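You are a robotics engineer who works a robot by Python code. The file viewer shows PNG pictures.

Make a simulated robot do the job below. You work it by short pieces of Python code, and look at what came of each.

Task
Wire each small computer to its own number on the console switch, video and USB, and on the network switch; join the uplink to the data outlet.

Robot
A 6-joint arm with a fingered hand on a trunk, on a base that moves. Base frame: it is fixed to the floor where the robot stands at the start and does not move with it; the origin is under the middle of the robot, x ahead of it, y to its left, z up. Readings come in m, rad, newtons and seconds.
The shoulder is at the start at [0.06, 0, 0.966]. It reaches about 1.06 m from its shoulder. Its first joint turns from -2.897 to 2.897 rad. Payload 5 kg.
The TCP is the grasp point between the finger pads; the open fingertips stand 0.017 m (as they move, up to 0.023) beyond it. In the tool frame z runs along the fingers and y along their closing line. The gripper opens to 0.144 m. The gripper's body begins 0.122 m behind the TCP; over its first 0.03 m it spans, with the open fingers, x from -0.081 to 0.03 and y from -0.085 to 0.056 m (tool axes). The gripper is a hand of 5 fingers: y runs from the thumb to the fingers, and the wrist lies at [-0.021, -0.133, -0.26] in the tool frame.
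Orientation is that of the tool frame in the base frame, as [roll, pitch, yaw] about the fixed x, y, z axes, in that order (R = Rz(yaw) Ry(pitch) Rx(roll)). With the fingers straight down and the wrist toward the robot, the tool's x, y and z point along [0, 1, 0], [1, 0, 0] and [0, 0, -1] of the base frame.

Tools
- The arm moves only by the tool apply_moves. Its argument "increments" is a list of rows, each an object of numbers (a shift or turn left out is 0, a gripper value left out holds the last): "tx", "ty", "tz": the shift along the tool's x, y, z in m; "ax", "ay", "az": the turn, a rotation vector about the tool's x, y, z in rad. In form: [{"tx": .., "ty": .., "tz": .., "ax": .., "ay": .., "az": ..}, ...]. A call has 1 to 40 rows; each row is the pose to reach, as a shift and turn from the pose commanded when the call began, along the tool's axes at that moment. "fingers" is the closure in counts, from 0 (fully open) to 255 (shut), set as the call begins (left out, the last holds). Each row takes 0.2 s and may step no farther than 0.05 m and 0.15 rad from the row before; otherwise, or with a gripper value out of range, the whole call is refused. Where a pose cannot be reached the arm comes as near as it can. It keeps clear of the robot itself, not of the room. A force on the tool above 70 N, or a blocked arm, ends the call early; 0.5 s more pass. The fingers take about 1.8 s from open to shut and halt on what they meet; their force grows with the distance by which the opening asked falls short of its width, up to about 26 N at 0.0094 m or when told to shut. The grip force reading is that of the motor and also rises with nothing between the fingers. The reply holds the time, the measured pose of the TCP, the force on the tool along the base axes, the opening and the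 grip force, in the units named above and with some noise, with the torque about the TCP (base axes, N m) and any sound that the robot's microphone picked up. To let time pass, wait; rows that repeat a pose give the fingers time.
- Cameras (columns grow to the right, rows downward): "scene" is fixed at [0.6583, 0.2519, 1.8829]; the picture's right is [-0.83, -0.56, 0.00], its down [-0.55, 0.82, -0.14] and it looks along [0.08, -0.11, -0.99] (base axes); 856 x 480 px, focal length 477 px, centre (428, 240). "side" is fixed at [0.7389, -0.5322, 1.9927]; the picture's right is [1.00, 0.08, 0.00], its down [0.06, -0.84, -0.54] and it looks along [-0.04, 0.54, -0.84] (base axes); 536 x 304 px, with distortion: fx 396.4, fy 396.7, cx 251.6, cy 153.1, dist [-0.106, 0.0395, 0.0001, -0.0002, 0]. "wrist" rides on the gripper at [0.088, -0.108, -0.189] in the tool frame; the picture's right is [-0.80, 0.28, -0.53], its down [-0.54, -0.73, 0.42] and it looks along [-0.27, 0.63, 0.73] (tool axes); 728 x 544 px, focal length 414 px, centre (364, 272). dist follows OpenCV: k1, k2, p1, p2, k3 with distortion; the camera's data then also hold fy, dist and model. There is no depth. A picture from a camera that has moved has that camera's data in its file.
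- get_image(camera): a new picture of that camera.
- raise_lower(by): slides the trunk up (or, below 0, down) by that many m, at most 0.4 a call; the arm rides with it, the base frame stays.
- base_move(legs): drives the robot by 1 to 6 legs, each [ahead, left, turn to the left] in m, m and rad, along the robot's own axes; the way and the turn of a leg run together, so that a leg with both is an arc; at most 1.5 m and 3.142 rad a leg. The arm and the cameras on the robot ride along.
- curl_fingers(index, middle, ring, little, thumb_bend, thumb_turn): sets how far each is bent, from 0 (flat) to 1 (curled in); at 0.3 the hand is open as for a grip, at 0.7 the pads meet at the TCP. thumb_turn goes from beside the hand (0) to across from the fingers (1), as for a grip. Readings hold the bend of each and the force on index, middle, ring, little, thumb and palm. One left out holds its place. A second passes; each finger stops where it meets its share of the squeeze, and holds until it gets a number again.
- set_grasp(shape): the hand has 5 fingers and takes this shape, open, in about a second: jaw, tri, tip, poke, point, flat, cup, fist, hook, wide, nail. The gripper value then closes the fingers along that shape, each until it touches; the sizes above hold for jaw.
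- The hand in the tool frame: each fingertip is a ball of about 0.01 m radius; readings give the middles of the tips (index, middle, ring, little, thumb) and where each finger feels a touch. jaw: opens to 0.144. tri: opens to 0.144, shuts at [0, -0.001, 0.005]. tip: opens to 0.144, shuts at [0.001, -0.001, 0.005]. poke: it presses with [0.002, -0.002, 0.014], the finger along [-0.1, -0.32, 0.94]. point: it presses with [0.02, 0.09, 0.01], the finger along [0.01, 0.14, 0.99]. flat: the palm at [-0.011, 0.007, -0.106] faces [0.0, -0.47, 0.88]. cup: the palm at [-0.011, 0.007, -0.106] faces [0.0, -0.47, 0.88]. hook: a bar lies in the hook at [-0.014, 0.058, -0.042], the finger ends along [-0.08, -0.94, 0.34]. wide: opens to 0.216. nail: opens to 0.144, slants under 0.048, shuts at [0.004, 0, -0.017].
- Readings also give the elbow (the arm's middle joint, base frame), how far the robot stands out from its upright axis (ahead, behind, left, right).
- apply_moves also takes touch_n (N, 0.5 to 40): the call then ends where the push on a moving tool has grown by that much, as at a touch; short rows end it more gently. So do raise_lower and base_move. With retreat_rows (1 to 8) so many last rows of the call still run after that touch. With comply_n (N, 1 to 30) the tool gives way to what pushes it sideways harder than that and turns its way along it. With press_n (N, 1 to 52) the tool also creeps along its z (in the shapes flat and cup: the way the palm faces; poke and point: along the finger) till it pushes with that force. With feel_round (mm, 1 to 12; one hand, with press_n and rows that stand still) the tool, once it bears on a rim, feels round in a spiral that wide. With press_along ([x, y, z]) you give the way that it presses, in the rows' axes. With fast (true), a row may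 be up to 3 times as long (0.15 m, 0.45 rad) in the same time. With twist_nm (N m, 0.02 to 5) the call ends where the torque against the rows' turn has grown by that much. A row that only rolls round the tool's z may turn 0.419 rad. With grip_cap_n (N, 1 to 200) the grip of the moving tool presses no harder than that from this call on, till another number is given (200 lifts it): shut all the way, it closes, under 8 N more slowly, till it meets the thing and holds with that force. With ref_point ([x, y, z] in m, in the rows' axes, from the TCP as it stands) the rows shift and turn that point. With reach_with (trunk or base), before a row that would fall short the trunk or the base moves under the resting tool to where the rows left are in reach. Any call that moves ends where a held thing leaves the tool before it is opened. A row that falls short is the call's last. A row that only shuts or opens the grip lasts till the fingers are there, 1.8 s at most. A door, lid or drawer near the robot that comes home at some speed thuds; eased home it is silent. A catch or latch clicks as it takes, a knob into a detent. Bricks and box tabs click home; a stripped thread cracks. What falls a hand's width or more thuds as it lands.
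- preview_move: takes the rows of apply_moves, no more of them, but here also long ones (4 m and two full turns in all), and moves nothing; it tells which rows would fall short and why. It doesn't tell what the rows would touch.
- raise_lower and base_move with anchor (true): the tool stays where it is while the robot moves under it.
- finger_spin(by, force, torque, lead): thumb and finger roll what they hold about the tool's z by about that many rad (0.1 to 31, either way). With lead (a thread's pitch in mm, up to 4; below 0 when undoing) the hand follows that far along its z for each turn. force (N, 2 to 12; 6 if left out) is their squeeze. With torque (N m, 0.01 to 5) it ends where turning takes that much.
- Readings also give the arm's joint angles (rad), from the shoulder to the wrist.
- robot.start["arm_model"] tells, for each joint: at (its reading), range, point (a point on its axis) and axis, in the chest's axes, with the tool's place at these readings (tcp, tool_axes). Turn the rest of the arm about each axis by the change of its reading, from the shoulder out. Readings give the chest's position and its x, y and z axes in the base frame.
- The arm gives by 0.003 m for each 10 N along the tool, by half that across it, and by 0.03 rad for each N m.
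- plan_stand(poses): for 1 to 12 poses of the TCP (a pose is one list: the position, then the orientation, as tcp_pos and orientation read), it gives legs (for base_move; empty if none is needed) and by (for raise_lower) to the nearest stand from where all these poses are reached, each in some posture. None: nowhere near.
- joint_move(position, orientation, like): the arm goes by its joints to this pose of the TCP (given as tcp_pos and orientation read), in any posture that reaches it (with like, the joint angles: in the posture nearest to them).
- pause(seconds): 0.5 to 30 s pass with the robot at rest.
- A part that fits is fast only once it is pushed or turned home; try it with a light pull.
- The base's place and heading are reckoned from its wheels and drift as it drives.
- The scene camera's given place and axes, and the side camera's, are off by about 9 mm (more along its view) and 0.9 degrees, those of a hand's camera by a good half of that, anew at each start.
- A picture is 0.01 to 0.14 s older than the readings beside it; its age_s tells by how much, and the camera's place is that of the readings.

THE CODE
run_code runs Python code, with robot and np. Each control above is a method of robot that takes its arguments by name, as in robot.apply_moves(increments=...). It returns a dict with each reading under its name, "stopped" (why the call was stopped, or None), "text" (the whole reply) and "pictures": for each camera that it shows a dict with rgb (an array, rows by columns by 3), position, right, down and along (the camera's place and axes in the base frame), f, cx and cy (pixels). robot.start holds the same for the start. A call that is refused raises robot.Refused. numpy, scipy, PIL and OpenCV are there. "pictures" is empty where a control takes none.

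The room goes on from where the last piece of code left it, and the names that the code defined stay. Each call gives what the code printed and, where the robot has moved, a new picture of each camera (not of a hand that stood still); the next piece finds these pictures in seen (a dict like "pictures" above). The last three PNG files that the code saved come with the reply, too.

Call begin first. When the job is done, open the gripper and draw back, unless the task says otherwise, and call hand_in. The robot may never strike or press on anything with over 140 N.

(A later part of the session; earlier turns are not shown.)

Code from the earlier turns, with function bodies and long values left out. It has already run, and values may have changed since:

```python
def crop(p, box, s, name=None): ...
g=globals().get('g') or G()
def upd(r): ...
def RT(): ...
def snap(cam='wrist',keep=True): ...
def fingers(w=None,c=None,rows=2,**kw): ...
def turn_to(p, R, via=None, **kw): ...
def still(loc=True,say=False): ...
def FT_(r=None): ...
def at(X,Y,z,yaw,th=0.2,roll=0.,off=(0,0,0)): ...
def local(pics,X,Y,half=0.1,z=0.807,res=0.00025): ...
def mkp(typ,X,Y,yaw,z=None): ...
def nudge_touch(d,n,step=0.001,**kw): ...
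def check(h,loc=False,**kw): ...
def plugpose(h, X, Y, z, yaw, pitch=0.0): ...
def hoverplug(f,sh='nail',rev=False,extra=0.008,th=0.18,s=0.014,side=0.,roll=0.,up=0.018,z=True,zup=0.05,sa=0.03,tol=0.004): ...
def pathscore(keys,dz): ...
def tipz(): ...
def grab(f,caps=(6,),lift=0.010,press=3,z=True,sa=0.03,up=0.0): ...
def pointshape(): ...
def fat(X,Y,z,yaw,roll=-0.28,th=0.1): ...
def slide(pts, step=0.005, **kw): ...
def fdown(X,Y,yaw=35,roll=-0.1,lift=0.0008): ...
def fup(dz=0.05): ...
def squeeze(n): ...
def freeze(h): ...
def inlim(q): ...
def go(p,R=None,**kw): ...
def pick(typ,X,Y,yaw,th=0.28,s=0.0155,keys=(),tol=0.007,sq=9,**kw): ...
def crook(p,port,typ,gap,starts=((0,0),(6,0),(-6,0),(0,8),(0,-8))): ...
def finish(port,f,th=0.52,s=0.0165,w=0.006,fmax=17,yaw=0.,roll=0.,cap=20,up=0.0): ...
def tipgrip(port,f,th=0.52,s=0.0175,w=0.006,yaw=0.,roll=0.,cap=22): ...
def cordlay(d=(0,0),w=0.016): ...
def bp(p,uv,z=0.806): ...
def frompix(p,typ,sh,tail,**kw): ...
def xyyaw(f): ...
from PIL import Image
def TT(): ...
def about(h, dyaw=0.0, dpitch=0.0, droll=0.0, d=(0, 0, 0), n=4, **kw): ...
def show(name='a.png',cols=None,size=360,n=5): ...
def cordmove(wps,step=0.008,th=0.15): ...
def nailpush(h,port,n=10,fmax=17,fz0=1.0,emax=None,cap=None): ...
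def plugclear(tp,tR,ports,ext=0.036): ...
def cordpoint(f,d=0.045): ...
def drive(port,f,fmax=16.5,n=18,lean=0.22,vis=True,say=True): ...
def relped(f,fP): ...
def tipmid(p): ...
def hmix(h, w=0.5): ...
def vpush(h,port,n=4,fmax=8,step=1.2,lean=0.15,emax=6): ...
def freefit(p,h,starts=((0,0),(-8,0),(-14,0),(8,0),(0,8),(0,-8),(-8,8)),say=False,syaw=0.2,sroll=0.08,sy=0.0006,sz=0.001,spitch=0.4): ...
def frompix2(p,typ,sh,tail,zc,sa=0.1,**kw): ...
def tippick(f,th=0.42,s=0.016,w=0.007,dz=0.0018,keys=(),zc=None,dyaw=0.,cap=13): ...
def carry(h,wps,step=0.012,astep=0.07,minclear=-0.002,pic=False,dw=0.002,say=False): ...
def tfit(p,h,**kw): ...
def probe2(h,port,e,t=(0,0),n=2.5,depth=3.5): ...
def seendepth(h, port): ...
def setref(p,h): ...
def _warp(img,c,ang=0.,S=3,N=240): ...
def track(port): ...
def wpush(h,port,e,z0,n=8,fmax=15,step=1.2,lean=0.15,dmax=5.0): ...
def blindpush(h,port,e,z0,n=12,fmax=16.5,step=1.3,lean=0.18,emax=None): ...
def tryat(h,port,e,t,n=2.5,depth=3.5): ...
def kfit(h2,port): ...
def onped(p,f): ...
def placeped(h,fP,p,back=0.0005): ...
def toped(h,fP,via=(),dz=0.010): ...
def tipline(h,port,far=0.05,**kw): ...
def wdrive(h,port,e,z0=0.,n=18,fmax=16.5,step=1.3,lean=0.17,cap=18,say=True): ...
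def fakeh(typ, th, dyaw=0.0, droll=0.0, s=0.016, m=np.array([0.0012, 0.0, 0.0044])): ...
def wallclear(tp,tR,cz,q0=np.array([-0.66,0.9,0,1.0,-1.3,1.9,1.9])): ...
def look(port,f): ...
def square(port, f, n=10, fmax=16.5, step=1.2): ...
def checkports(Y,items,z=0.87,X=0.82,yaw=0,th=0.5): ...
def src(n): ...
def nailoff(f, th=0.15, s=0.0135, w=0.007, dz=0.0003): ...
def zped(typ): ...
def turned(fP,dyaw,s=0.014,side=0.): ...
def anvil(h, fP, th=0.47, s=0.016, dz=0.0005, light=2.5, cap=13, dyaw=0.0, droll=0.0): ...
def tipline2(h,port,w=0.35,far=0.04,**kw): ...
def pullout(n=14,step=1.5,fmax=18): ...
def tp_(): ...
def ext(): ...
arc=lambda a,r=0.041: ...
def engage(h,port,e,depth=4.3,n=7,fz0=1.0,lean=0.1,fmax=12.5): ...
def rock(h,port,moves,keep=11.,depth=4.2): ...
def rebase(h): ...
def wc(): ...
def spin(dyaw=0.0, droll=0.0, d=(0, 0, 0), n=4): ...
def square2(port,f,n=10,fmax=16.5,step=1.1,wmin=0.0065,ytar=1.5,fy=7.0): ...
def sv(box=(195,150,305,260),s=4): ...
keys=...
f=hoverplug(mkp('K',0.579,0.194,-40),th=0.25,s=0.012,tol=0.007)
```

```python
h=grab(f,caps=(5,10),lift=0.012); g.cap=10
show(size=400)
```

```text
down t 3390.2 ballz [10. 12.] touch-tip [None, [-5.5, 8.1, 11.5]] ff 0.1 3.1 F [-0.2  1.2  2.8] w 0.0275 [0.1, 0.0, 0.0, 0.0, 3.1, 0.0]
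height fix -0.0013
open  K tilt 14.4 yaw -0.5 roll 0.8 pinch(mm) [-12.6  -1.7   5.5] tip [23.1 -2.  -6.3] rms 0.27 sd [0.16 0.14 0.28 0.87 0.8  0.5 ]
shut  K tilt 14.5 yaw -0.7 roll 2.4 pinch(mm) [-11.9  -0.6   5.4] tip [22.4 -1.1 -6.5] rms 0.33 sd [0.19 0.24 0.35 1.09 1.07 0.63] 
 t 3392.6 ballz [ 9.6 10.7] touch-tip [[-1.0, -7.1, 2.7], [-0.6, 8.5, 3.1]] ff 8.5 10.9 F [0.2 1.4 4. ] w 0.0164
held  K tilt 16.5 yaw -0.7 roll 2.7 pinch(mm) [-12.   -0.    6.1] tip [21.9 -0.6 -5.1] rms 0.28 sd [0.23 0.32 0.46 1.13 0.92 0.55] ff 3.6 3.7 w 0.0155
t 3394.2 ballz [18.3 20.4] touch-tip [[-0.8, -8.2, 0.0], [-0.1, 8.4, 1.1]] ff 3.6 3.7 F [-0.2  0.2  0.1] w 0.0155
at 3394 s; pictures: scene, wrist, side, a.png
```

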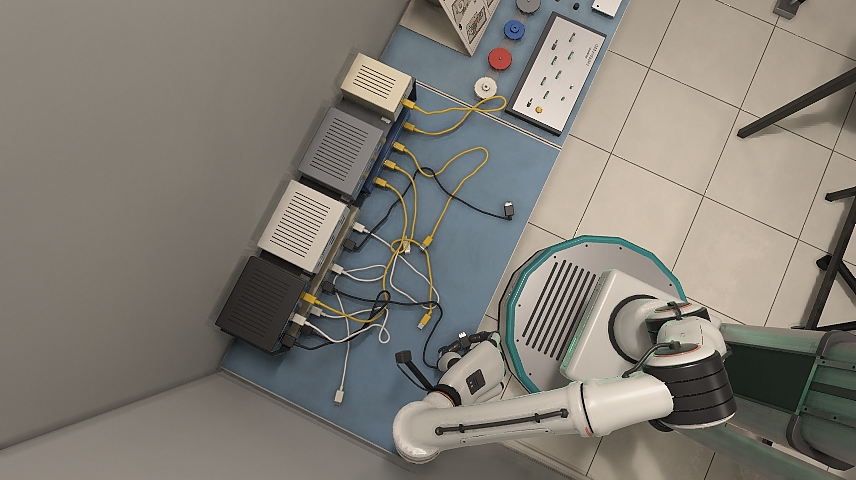

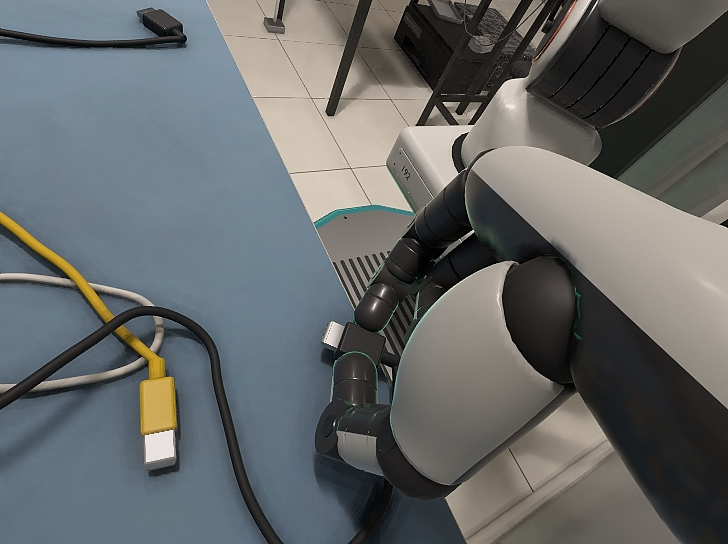

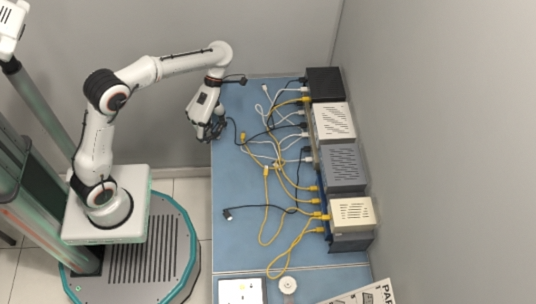

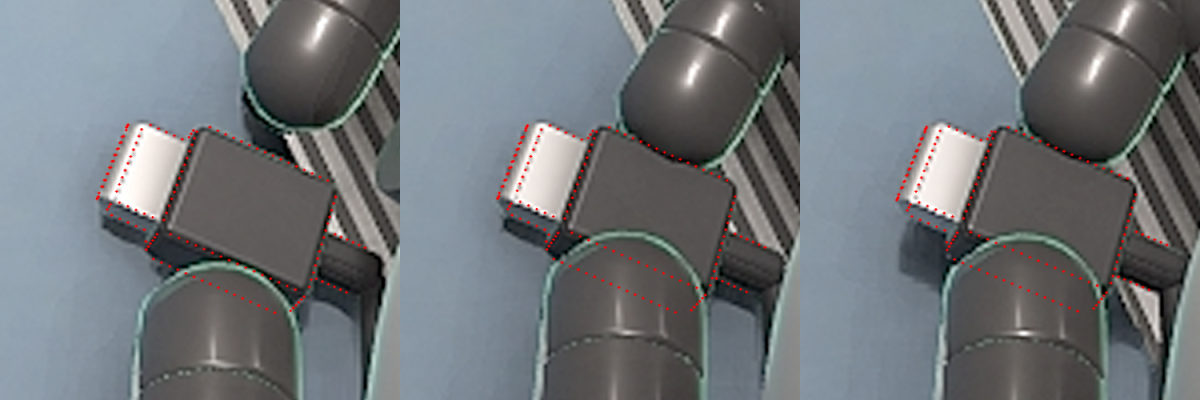

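```python
print(src('squeeze')); print(src('plugpose')); print(src('freeze'))
squeeze(8); h=check(h); h=freeze(h)
wps=[(0.60,0.20,0.86,-43),(0.61,0.21,0.98,-20),(0.60,0.27,1.02,30),(0.60,0.35,1.0,80),(0.605,0.43,0.94,110)]
print([wallclear(*plugpose(h,*w),g.cp[2],q0=g.q)[3] for w in wps], pathscore([plugpose(h,*w) for w in wps],0))
```

```text
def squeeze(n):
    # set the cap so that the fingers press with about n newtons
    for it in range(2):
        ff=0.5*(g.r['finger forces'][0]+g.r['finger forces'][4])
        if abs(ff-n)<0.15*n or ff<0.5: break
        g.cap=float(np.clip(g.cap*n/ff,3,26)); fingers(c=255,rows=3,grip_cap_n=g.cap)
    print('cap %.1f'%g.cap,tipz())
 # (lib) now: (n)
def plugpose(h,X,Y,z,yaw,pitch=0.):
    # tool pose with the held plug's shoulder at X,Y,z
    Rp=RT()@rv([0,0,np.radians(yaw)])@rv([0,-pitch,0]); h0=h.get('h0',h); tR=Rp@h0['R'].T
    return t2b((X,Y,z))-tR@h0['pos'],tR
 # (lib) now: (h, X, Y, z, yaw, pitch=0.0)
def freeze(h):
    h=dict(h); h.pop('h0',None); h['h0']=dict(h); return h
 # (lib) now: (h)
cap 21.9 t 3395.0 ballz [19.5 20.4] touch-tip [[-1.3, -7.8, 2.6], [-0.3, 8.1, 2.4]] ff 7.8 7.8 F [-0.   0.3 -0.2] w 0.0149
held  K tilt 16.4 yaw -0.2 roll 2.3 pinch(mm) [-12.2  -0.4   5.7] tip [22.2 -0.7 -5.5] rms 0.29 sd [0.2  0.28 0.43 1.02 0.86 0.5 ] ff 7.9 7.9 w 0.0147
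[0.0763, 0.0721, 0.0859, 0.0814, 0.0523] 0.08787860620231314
at 3396 s; pictures: scene, wrist, side
```

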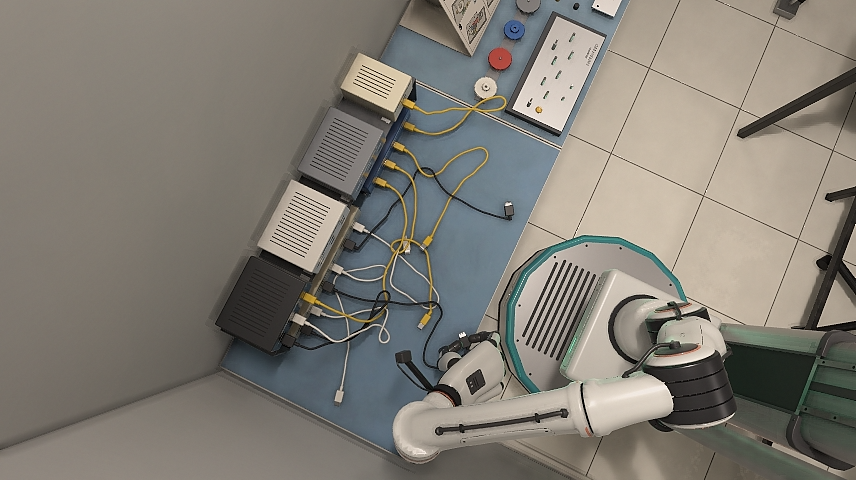

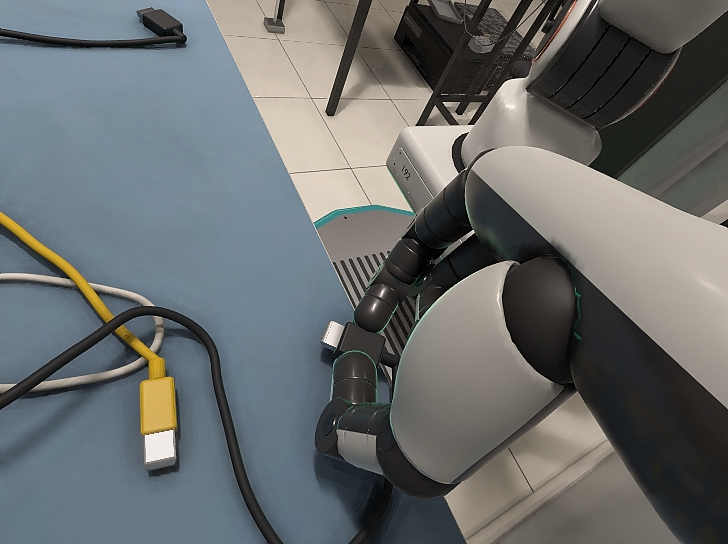

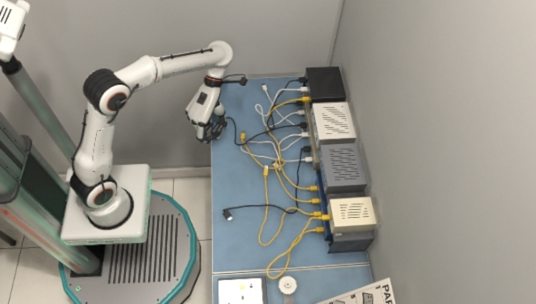

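```python
g.ims=[]
wps=[(0.60,0.20,0.86,-43),(0.60,0.21,0.97,-20),(0.59,0.27,1.0,30),(0.595,0.35,0.99,80),(0.605,0.43,0.93,110)]
for w in wps:
    carry(h,[w],step=0.01,astep=0.06); sv((195,40,335,200),3)
    if g.lost: break
show(size=360)
```

```text
[0.6, 0.2, 0.86, -43.0] t 3397.1 ballz [65.9 65.8] touch-tip [[0.5, -7.2, 1.9], [-0.8, 8.5, 3.2]] ff 8.7 8.5 F [0.2 0.3 0.7] w 0.0137
  [0.6, 0.21, 0.97, -20.0] t 3399.7 ballz [175.1 174.7] touch-tip [[-0.6, -7.7, 1.8], [-1.1, 8.4, 2.9]] ff 8.9 8.7 F [ 0.4  0.8 -0.3] w 0.0137
  [0.59, 0.27, 1.0, 30.0] t 3403.2 ballz [205.2 205.5] touch-tip [[-1.3, -6.7, 1.9], [-0.7, 8.3, 1.9]] ff 9.0 8.8 F [0.5 0.6 0.7] w 0.014
  [0.595, 0.35, 0.99, 80.0] t 3406.8 ballz [195.4 196.7] touch-tip [[-0.6, -7.1, 1.7], [-1.5, 8.4, 2.9]] ff 8.8 8.5 F [ 0.2  0.4 -0.5] w 0.0138
  [0.605, 0.43, 0.93, 110.0] t 3409.5 ballz [134.9 136. ] touch-tip [[-0.1, -6.7, 1.7], [-1.1, 8.8, 3.2]] ff 9.3 9.0 F [-0.1  0.  -0.8] w 0.0138
at 3409 s; pictures: scene, wrist, side, a.png
```

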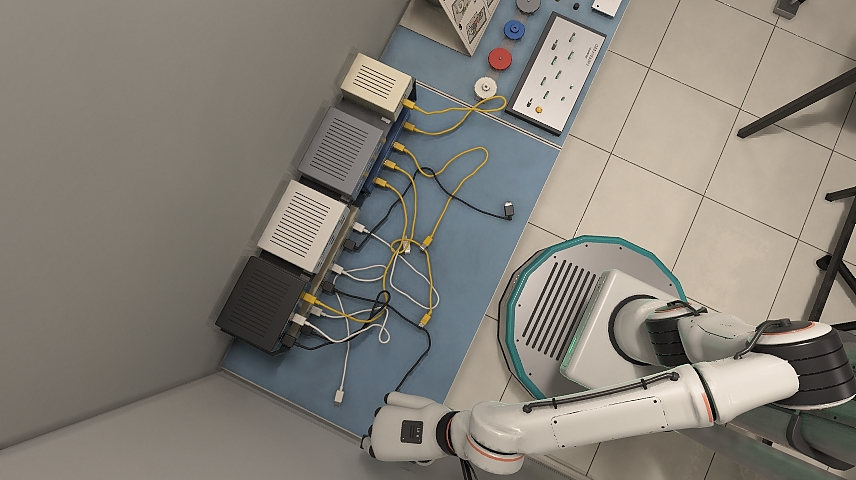

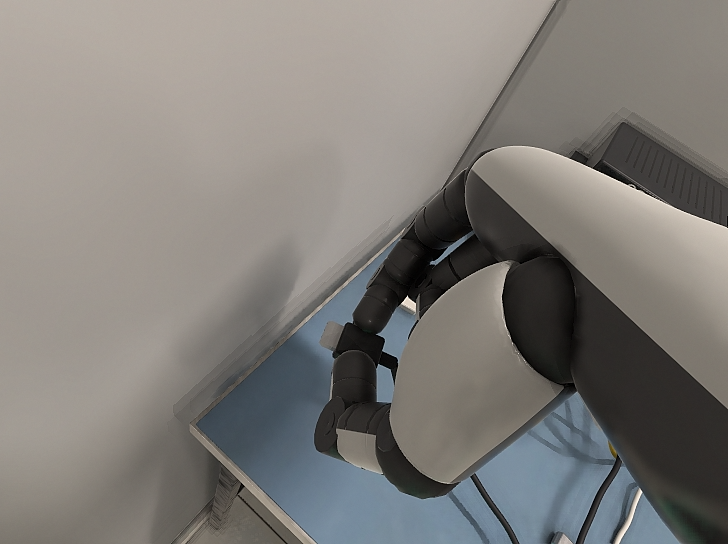

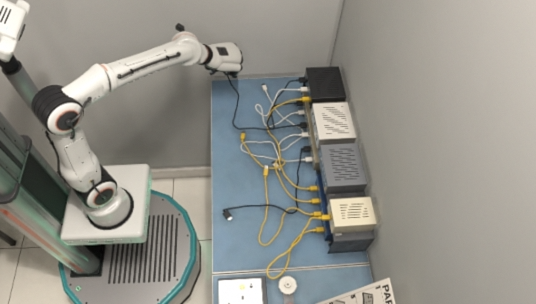

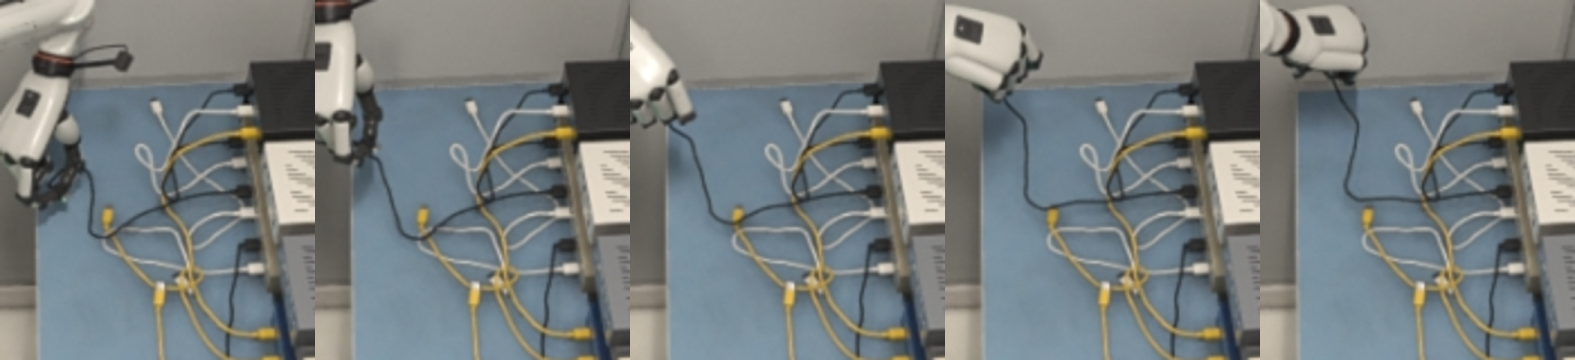

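```python
g.ims=[]
wps=[(0.603,0.44,0.87,120),(0.603,0.44,0.814,120)]
print([wallclear(*plugpose(h,*w),g.cp[2],q0=g.q) for w in wps], pathscore([plugpose(h,*w) for w in wps],0))
carry(h,wps,step=0.008,astep=0.06); sv((195,40,335,200),3)
if not g.lost:
    nudge_touch([0,0,-0.010],2.5); print(tipz())
    fingers(0.026,rows=4,grip_cap_n=200); g.ims.append(crop(snap(keep=False),(250,250,450,450),2.5))
    go(g.p+[0,0,0.05],step=0.006,minclear=-0.02,say=False); g.ims.append(crop(snap(keep=False),(250,250,450,450),2.5)); sv((195,40,335,200),3)
show(size=400)
```

```text
[(0.0, 0.52, 1.9, 0.0315, 'hand(0.007, 0.06, -0.055)', 0.205), (0.0, 0.58, 1.98, 0.0315, 'hand(0.007, 0.06, -0.055)', 0.205)] 0.23038298867415244
  [0.603, 0.44, 0.814, 120.0] t 3414.1 ballz [18.1 19.2] touch-tip [[-0.6, -6.7, 1.9], [-0.4, 9.4, 3.2]] ff 8.1 7.9 F [-0.3  0.3  0. ] w 0.0131
t 3416.7 ballz [12.1 12.8] touch-tip [[-2.2, -6.8, 2.4], [-0.6, 8.2, 3.0]] ff 11.4 11.6 F [-1.5  0.2  0.8] w 0.0141
at 3421 s; pictures: scene, wrist, side, a.png
```

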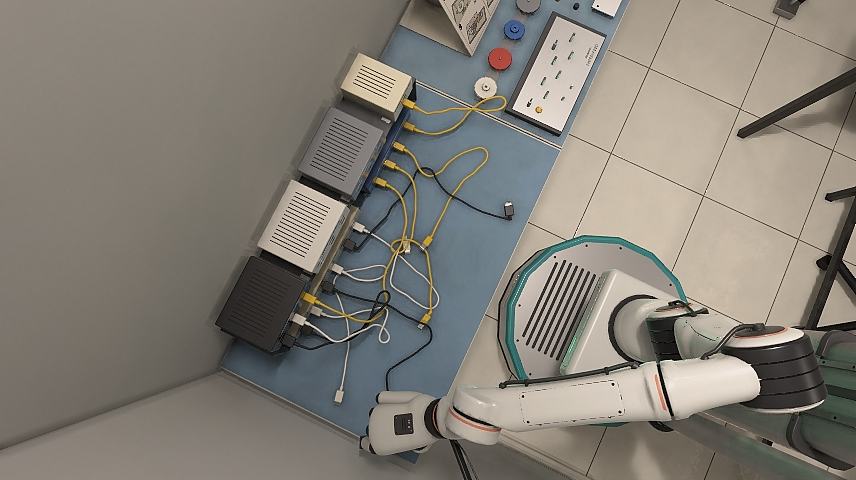

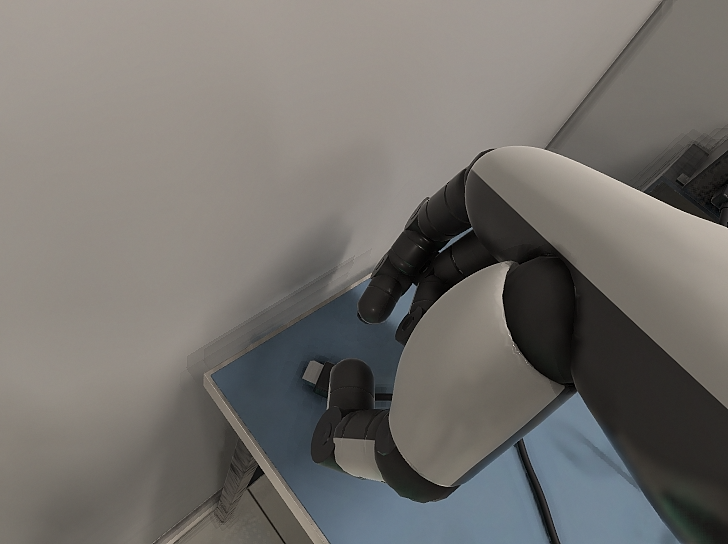

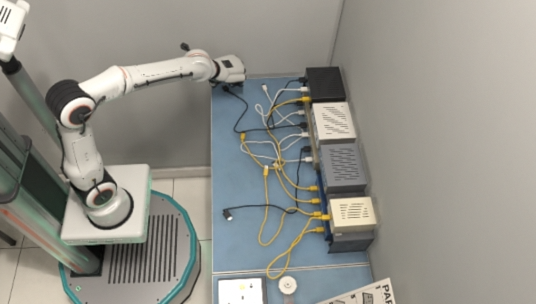

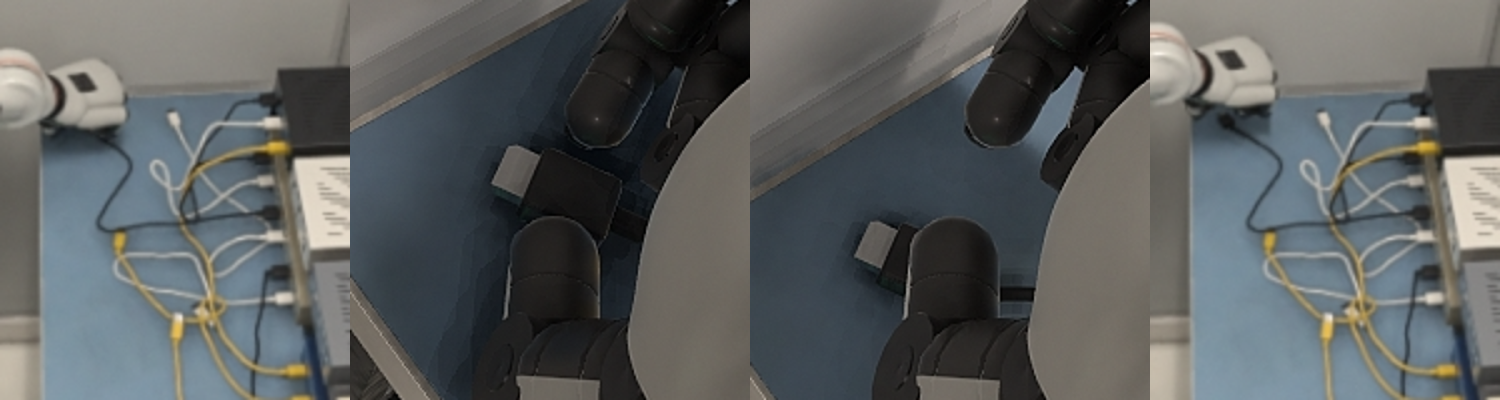

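```python
go(g.p+RT()@[0.0,-0.03,0.09],step=0.01,say=False,minclear=0.0)
upd(robot.raise_lower(by=0.08))
turn_to(*at(0.68,0.12,1.0,50,0.3),say=False,minclear=0.005)
pointshape()
keys=[fat(0.753,-0.03,0.855,-5,-0.1),fat(0.753,-0.03,0.805,-5,-0.1),fat(0.66,-0.045,0.805,-5,-0.1)]
print(pathscore(keys,0))
turn_to(*fat(0.753,-0.03,0.90,-5,-0.1),say=False,minclear=0.005)
p=still()
print(plugclear.__doc__, src('fat'))
```

```text
0.31894704142434394
None def fat(X,Y,z,yaw,roll=-0.28,th=0.1):
    R=RA(th,np.radians(yaw))@rv([roll,0,0]); return t2b((X,Y,z))-R@FP,R
 # (lib) now: (X, Y, z, yaw, roll=-0.28, th=0.1)
at 3433 s; pictures: scene, wrist, side
```

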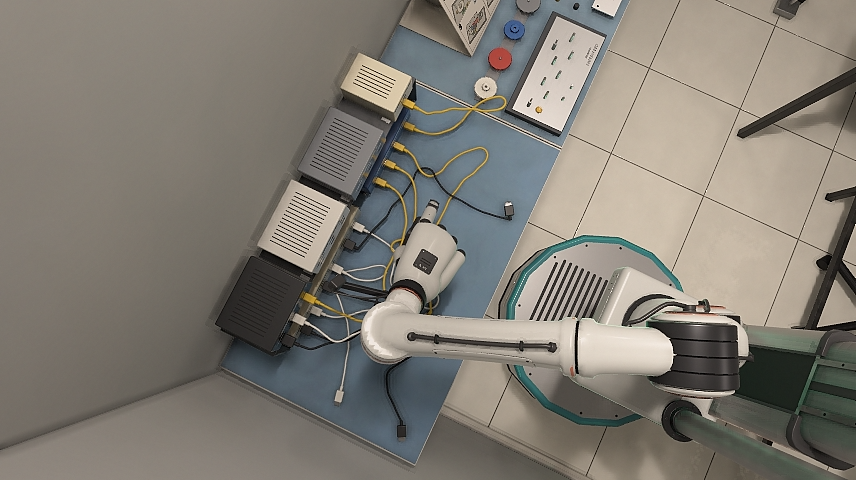

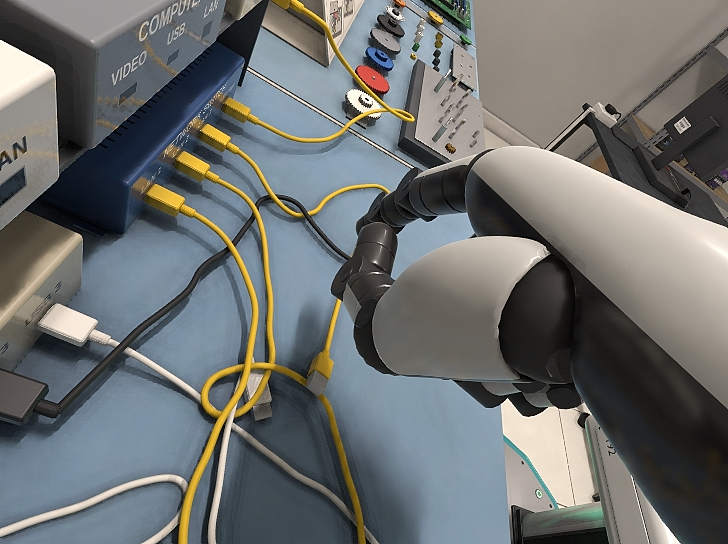

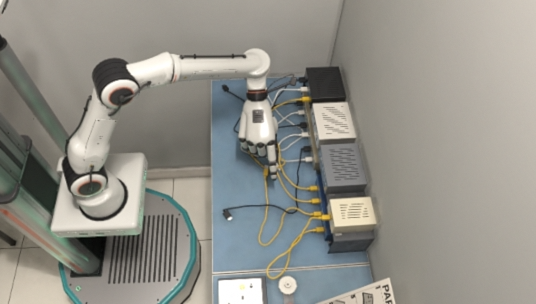

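```python
g.ims=[]
fdown(0.751,-0.03,yaw=-5)
slide([(0.70,-0.04)]); g.ims.append(crop(snap(keep=False),(130,100,430,400),1.5)); print(FT_().round(1))
slide([(0.665,-0.045)]); g.ims.append(crop(snap(keep=False),(130,100,430,400),1.5)); print(FT_().round(1))
slide([(0.672,-0.045)])
fup(0.07); p=still()
show('b.png')
Image.fromarray(local([p],0.72,0.0,half=0.12,res=0.0003)).save('a.png')
```

```text
finger down [ 0.7505 -0.0301  0.8093] [-0.7  0.5  2.4]
[1.4 0.7 1.4]
[0.3 0.9 1.2]
at 3447 s; pictures: scene, wrist, side, b.png, a.png
```

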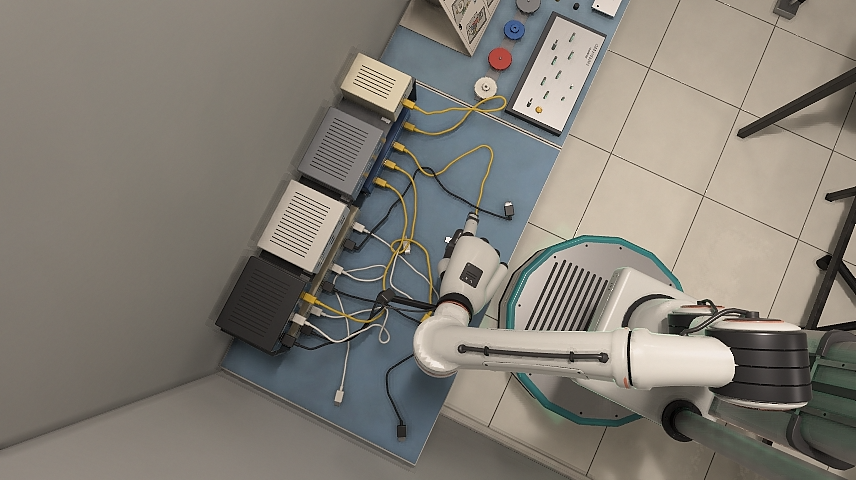

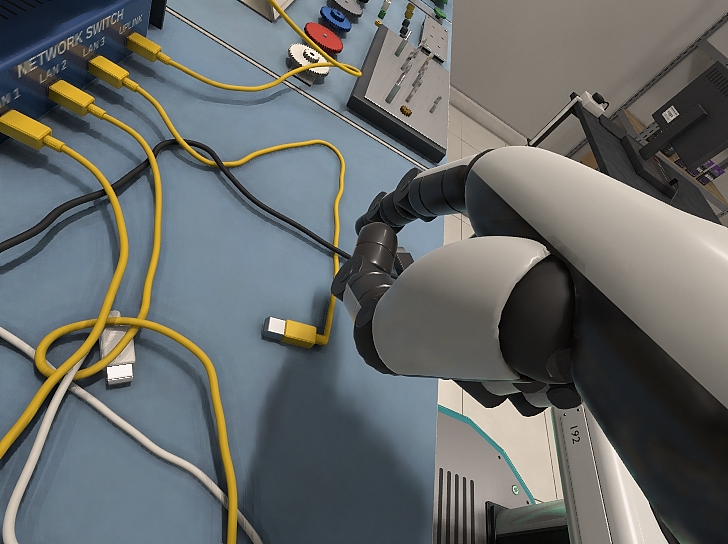

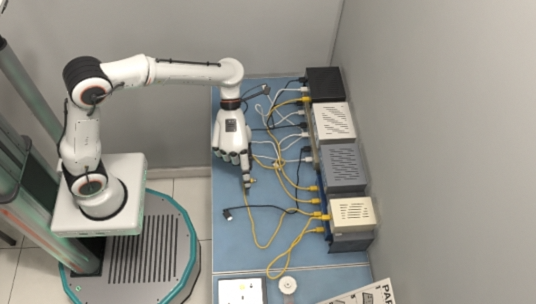

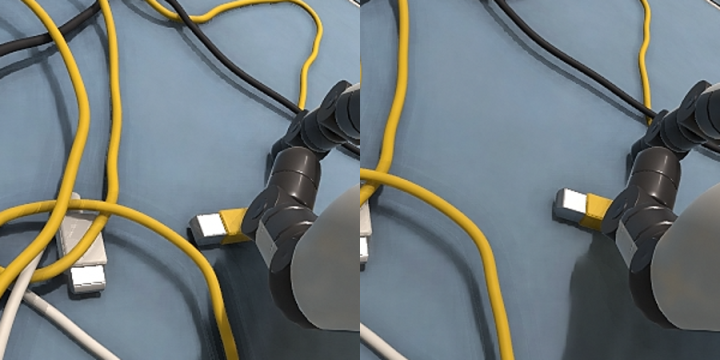

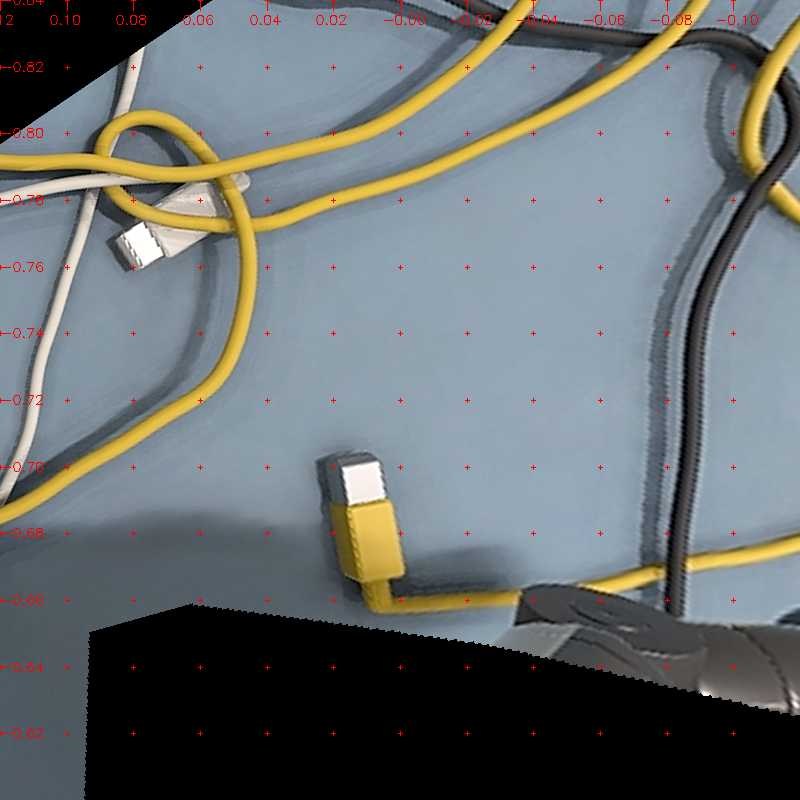

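```python
go(g.p+[0,0,0.03],say=False)
keys=[at(0.68,0.0,0.95,8,0.33),at(0.68,-0.08,1.08,0,0.33),at(0.78,-0.08,0.94,0,0.33),at(0.88,-0.08,0.935,0,0.33)]
h=pick('Y',0.689,0.012,8,th=0.33,s=0.017,sq=9,keys=keys)
show(size=330)
```

```text
trunk 0.33
hover Y pos [0.6902 0.0115 0.8058] yaw/pitch/roll [11.2 -1.5  1.9] n 1 rms 0.57 sd [0.08 0.16 0.26] moved 0.0013 0.07 edge 75 loc (8, 0.21, array([-0.2,  0.2, -0.6, -0.2,  0.4,  0.5])) w 0.0225
down t 3459.2 ballz [8.  9.8] touch-tip [[-7.5, -8.0, 8.2], [-6.4, 7.8, 10.8]] ff 0.9 1.7 F [-0.7 -0.4  2.2] w 0.023 [0.9, 0.0, 0.1, 0.1, 1.7, 0.0]
height fix 0.0002
open  Y tilt 18.2 yaw 0.3 roll 2.2 pinch(mm) [-18.1   0.5   5.2] tip [31.3  0.4 -2.3] rms 0.29 sd [0.07 0.15 0.24 0.53 0.71 0.48]
shut  Y tilt 19.4 yaw -2.1 roll 2.9 pinch(mm) [-17.9  -0.1   5.3] tip [30.8 -1.5 -1.7] rms 0.31 sd [0.14 0.19 0.28 0.63 0.76 0.52] 
 t 3461.8 ballz [ 8.  10.1] touch-tip [[-1.5, -8.1, 0.9], [-0.8, 9.4, 4.0]] ff 4.7 5.1 F [-0.2  0.2  1.8] w 0.01
held  Y tilt 19.9 yaw -2.0 roll 2.7 pinch(mm) [-18.   -0.1   5.8] tip [30.5 -1.5 -1. ] rms 0.28 sd [0.15 0.22 0.33 0.79 0.67 0.43] ff 3.2 3.3 w 0.0095
t 3463.6 ballz [20.1 22.2] touch-tip [[-0.4, -8.6, 0.0], [-0.3, 8.7, 0.9]] ff 3.2 3.3 F [ 0.1  0.1 -0.1] w 0.0095
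cap 26.0 t 3464.4 ballz [21.4 22.5] touch-tip [[-0.1, -8.2, 1.9], [-0.2, 7.5, 1.7]] ff 10.1 10.2 F [ 0.2 -0.3  0.1] w 0.008
held  Y tilt 19.7 yaw -3.3 roll 3.0 pinch(mm) [-18.3   0.3   5.9] tip [30.8 -1.8 -0.8] rms 0.29 sd [0.15 0.22 0.34 0.7  0.82 0.51] ff 10.2 10.2 w 0.0076
at 3465 s; pictures: scene, wrist, side, a.png
```

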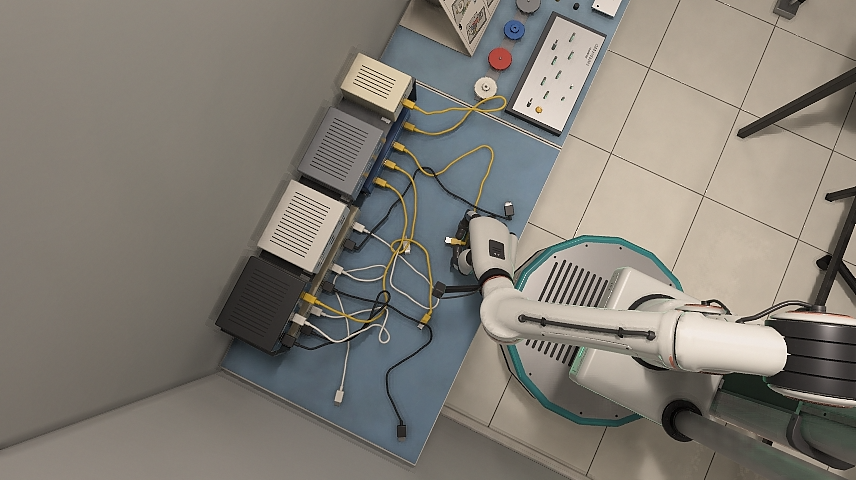

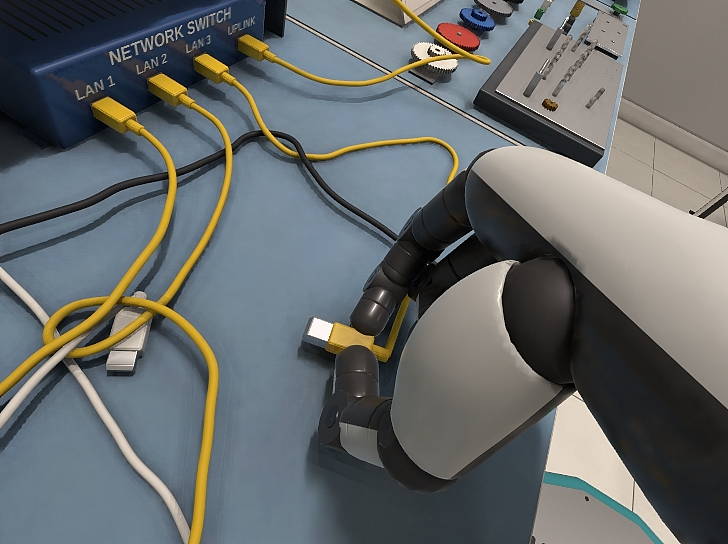

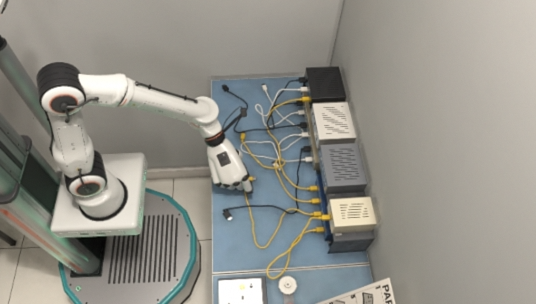

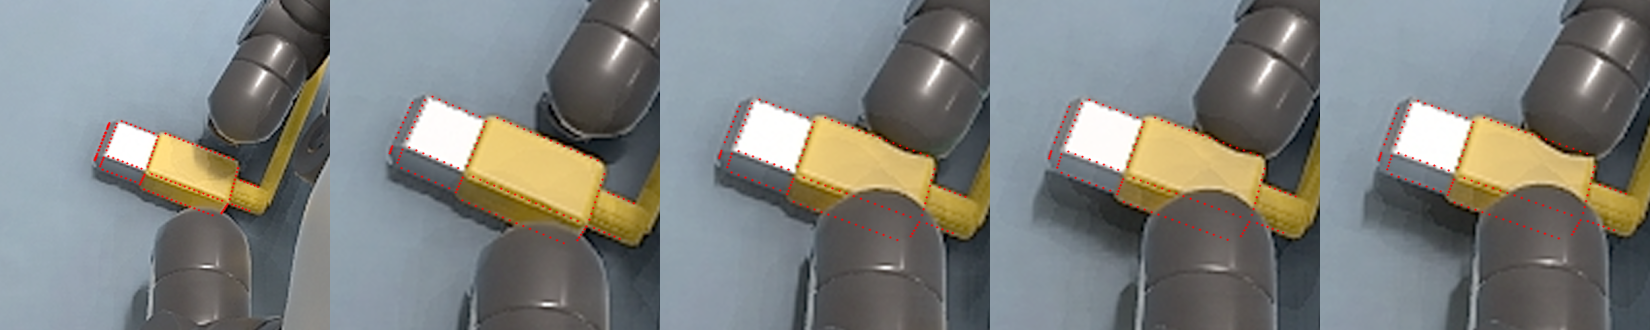

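```python
fingers(c=255,rows=2,grip_cap_n=21); g.cap=21; g.ims=[]
wps=[(0.68,0.03,0.85,25),(0.645,0.12,0.86,45),(0.625,0.19,0.865,60)]
for w in wps:
    carry(h,[w],step=0.008,astep=0.05); sv((200,110,340,260),3)
    if g.lost: break
show(size=440)
```

```text
[0.68, 0.03, 0.85, 25.0] t 3467.2 ballz [55.  54.2] touch-tip [[-0.6, -8.5, 0.0], [-0.7, 10.0, 0.6]] ff 8.4 8.1 F [-0.4  0.1 -0.2] w 0.0083
  [0.645, 0.12, 0.86, 45.0] t 3470.2 ballz [66.1 65.4] touch-tip [[0.2, -8.5, -0.7], [-0.1, 9.5, 0.6]] ff 8.3 8.1 F [-0.4 -0.2 -0.8] w 0.0083
  [0.625, 0.19, 0.865, 60.0] t 3472.4 ballz [68.6 68.7] touch-tip [[1.6, -7.9, 0.6], [0.1, 6.7, 1.5]] ff 8.2 8.0 F [ 0.5  0.1 -0.8] w 0.0083
at 3472 s; pictures: scene, wrist, side, a.png
```

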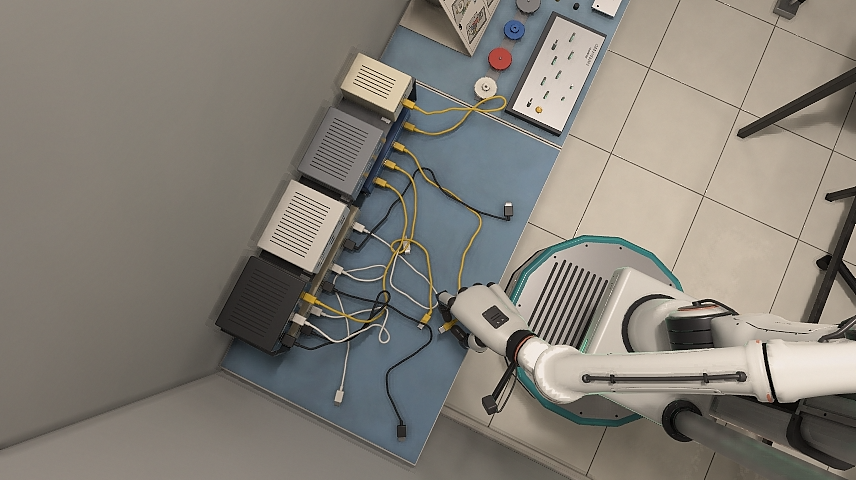

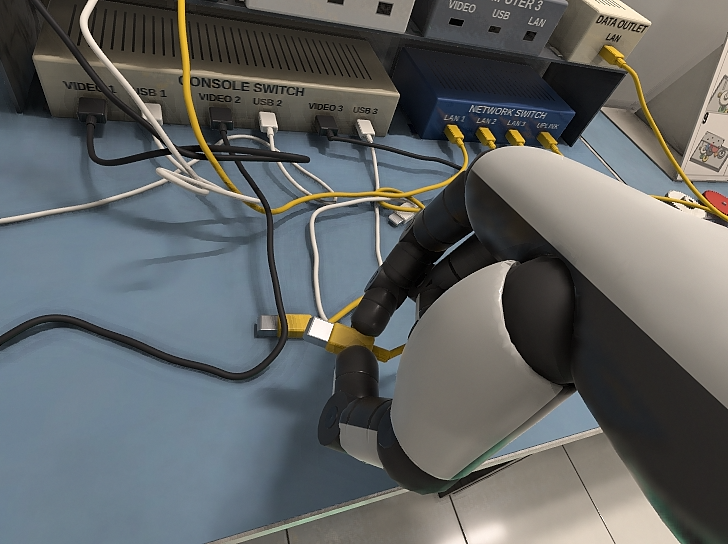

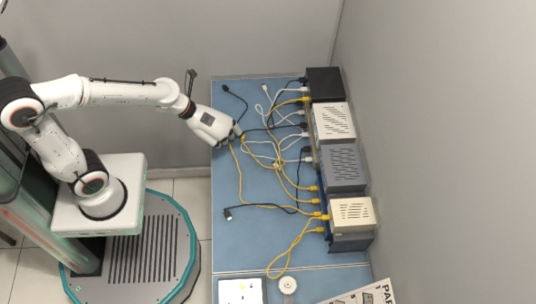

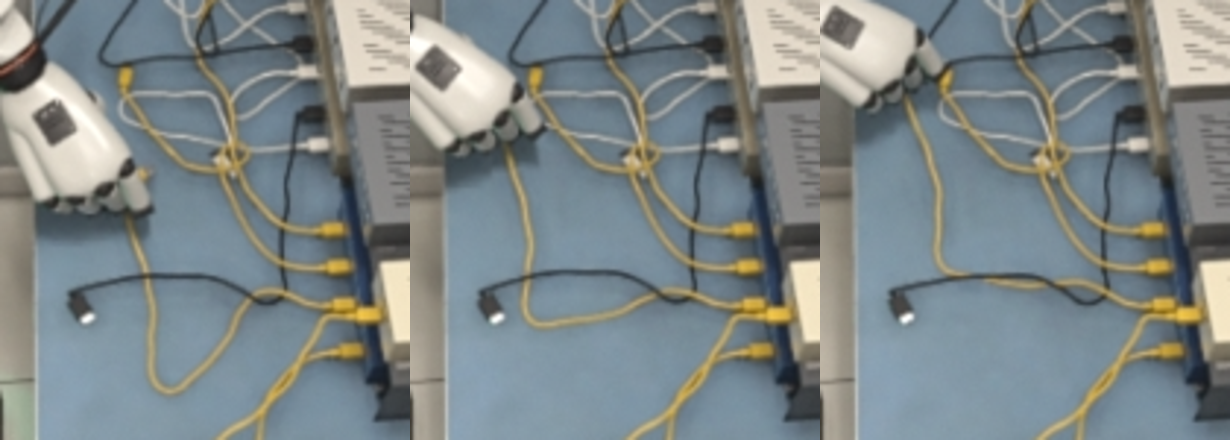

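```python
g.ims=[]
wps=[(0.635,0.23,0.89,70),(0.66,0.21,0.98,60),(0.68,0.10,1.08,35)]
for w in wps:
    carry(h,[w],step=0.008,astep=0.05); sv((200,110,340,260),3)
    if g.lost: break
show(size=440)
```

```text
[0.635, 0.23, 0.89, 70.0] t 3474.9 ballz [96.3 96. ] touch-tip [[-0.3, -7.6, 0.4], [-0.2, 9.2, 1.0]] ff 8.3 8.2 F [ 0.2 -0.9 -0.2] w 0.0086
  [0.66, 0.21, 0.98, 60.0] t 3477.7 ballz [184.5 184.4] touch-tip [[-0.9, -7.0, 1.2], [-0.2, 8.8, 1.5]] ff 8.3 8.2 F [ 0.3 -0.2  0.7] w 0.0086
  [0.68, 0.1, 1.08, 35.0] t 3481.9 ballz [285.9 285.8] touch-tip [[0.4, -7.0, 1.7], [-1.3, 9.1, 1.2]] ff 8.4 8.2 F [-0.4 -0.2 -1. ] w 0.008
at 3482 s; pictures: scene, wrist, side, a.png
```

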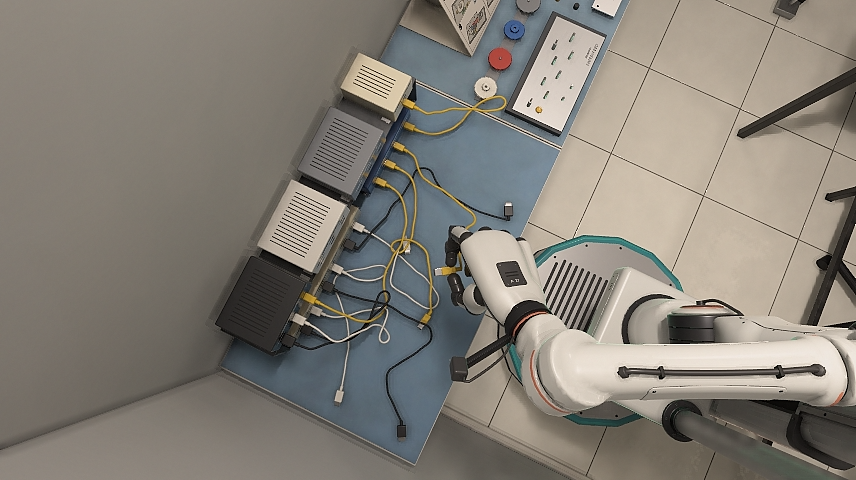

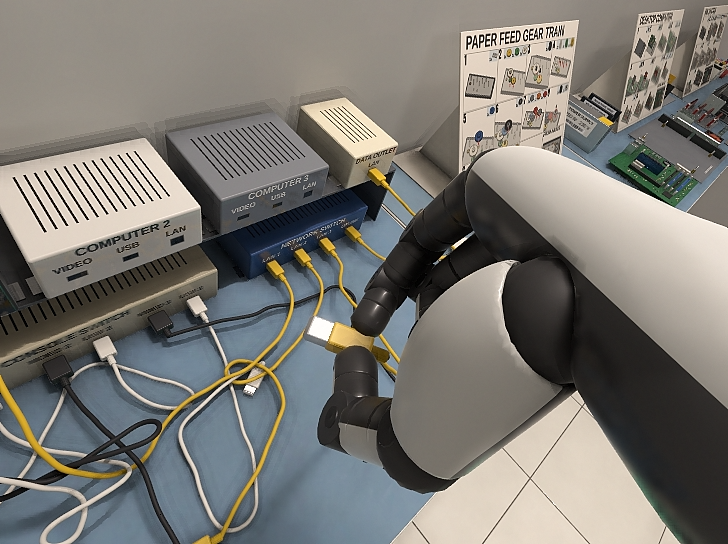

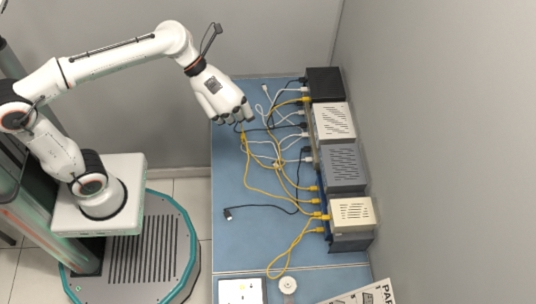

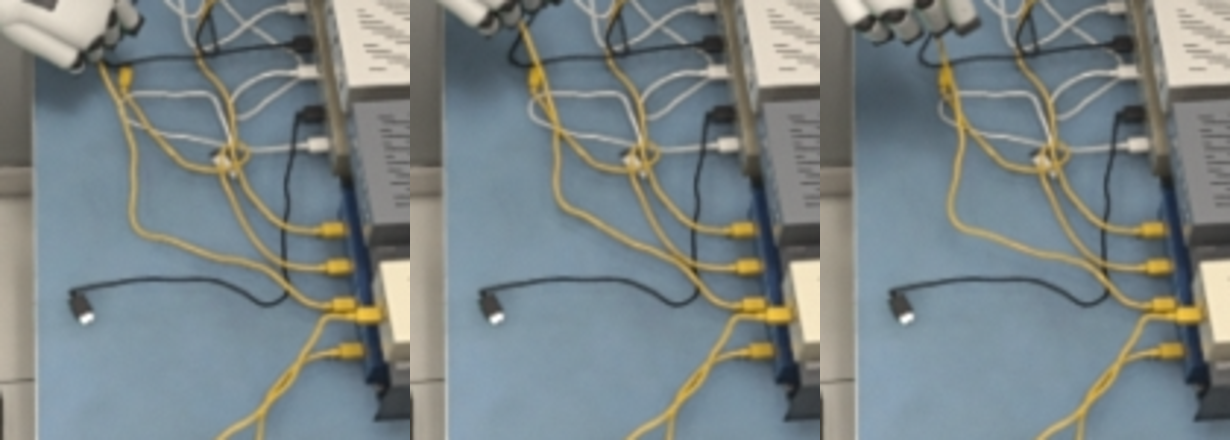

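```python
g.ims=[]
wps=[(0.69,-0.05,1.12,15),(0.70,-0.19,1.11,5),(0.75,-0.18,1.01,5),(0.78,-0.12,0.965,3),(0.80,-0.08,0.94,2)]
print(pathscore([plugpose(h,*w) for w in wps],0))
for w in wps:
    carry(h,[w],step=0.009,astep=0.05); sv((200,130,340,290),3)
    if g.lost: break
show(size=380)
```

```text
0.1972837861616068
  [0.69, -0.05, 1.12, 15.0] t 3485.7 ballz [323.2 323. ] touch-tip [[-0.8, -6.7, 1.4], [-1.5, 9.7, 1.3]] ff 8.4 8.2 F [-0.1  0.1 -0.4] w 0.0078
  [0.7, -0.19, 1.11, 5.0] t 3490.1 ballz [316.7 318. ] touch-tip [[0.1, -7.5, -1.4], [-1.0, 9.1, 1.4]] ff 8.7 8.4 F [-0.5  0.2  0.4] w 0.0086
  [0.75, -0.18, 1.01, 5.0] t 3493.1 ballz [212.3 213.2] touch-tip [[0.4, -8.0, -0.8], [-1.4, 8.8, 1.1]] ff 8.7 8.4 F [ 0.6 -0.3  0.4] w 0.0086
  [0.78, -0.12, 0.965, 3.0] t 3495.5 ballz [169.5 170.7] touch-tip [[0.2, -7.9, -0.6], [-1.4, 7.9, 1.1]] ff 8.7 8.5 F [ 0.5 -0.4  0.7] w 0.0086
  [0.8, -0.08, 0.94, 2.0] t 3497.7 ballz [145.8 146.9] touch-tip [[0.6, -8.6, -0.3], [-1.2, 8.6, 1.2]] ff 8.7 8.5 F [-0.2  0.2 -1.3] w 0.0086
at 3498 s; pictures: scene, wrist, side, a.png
```

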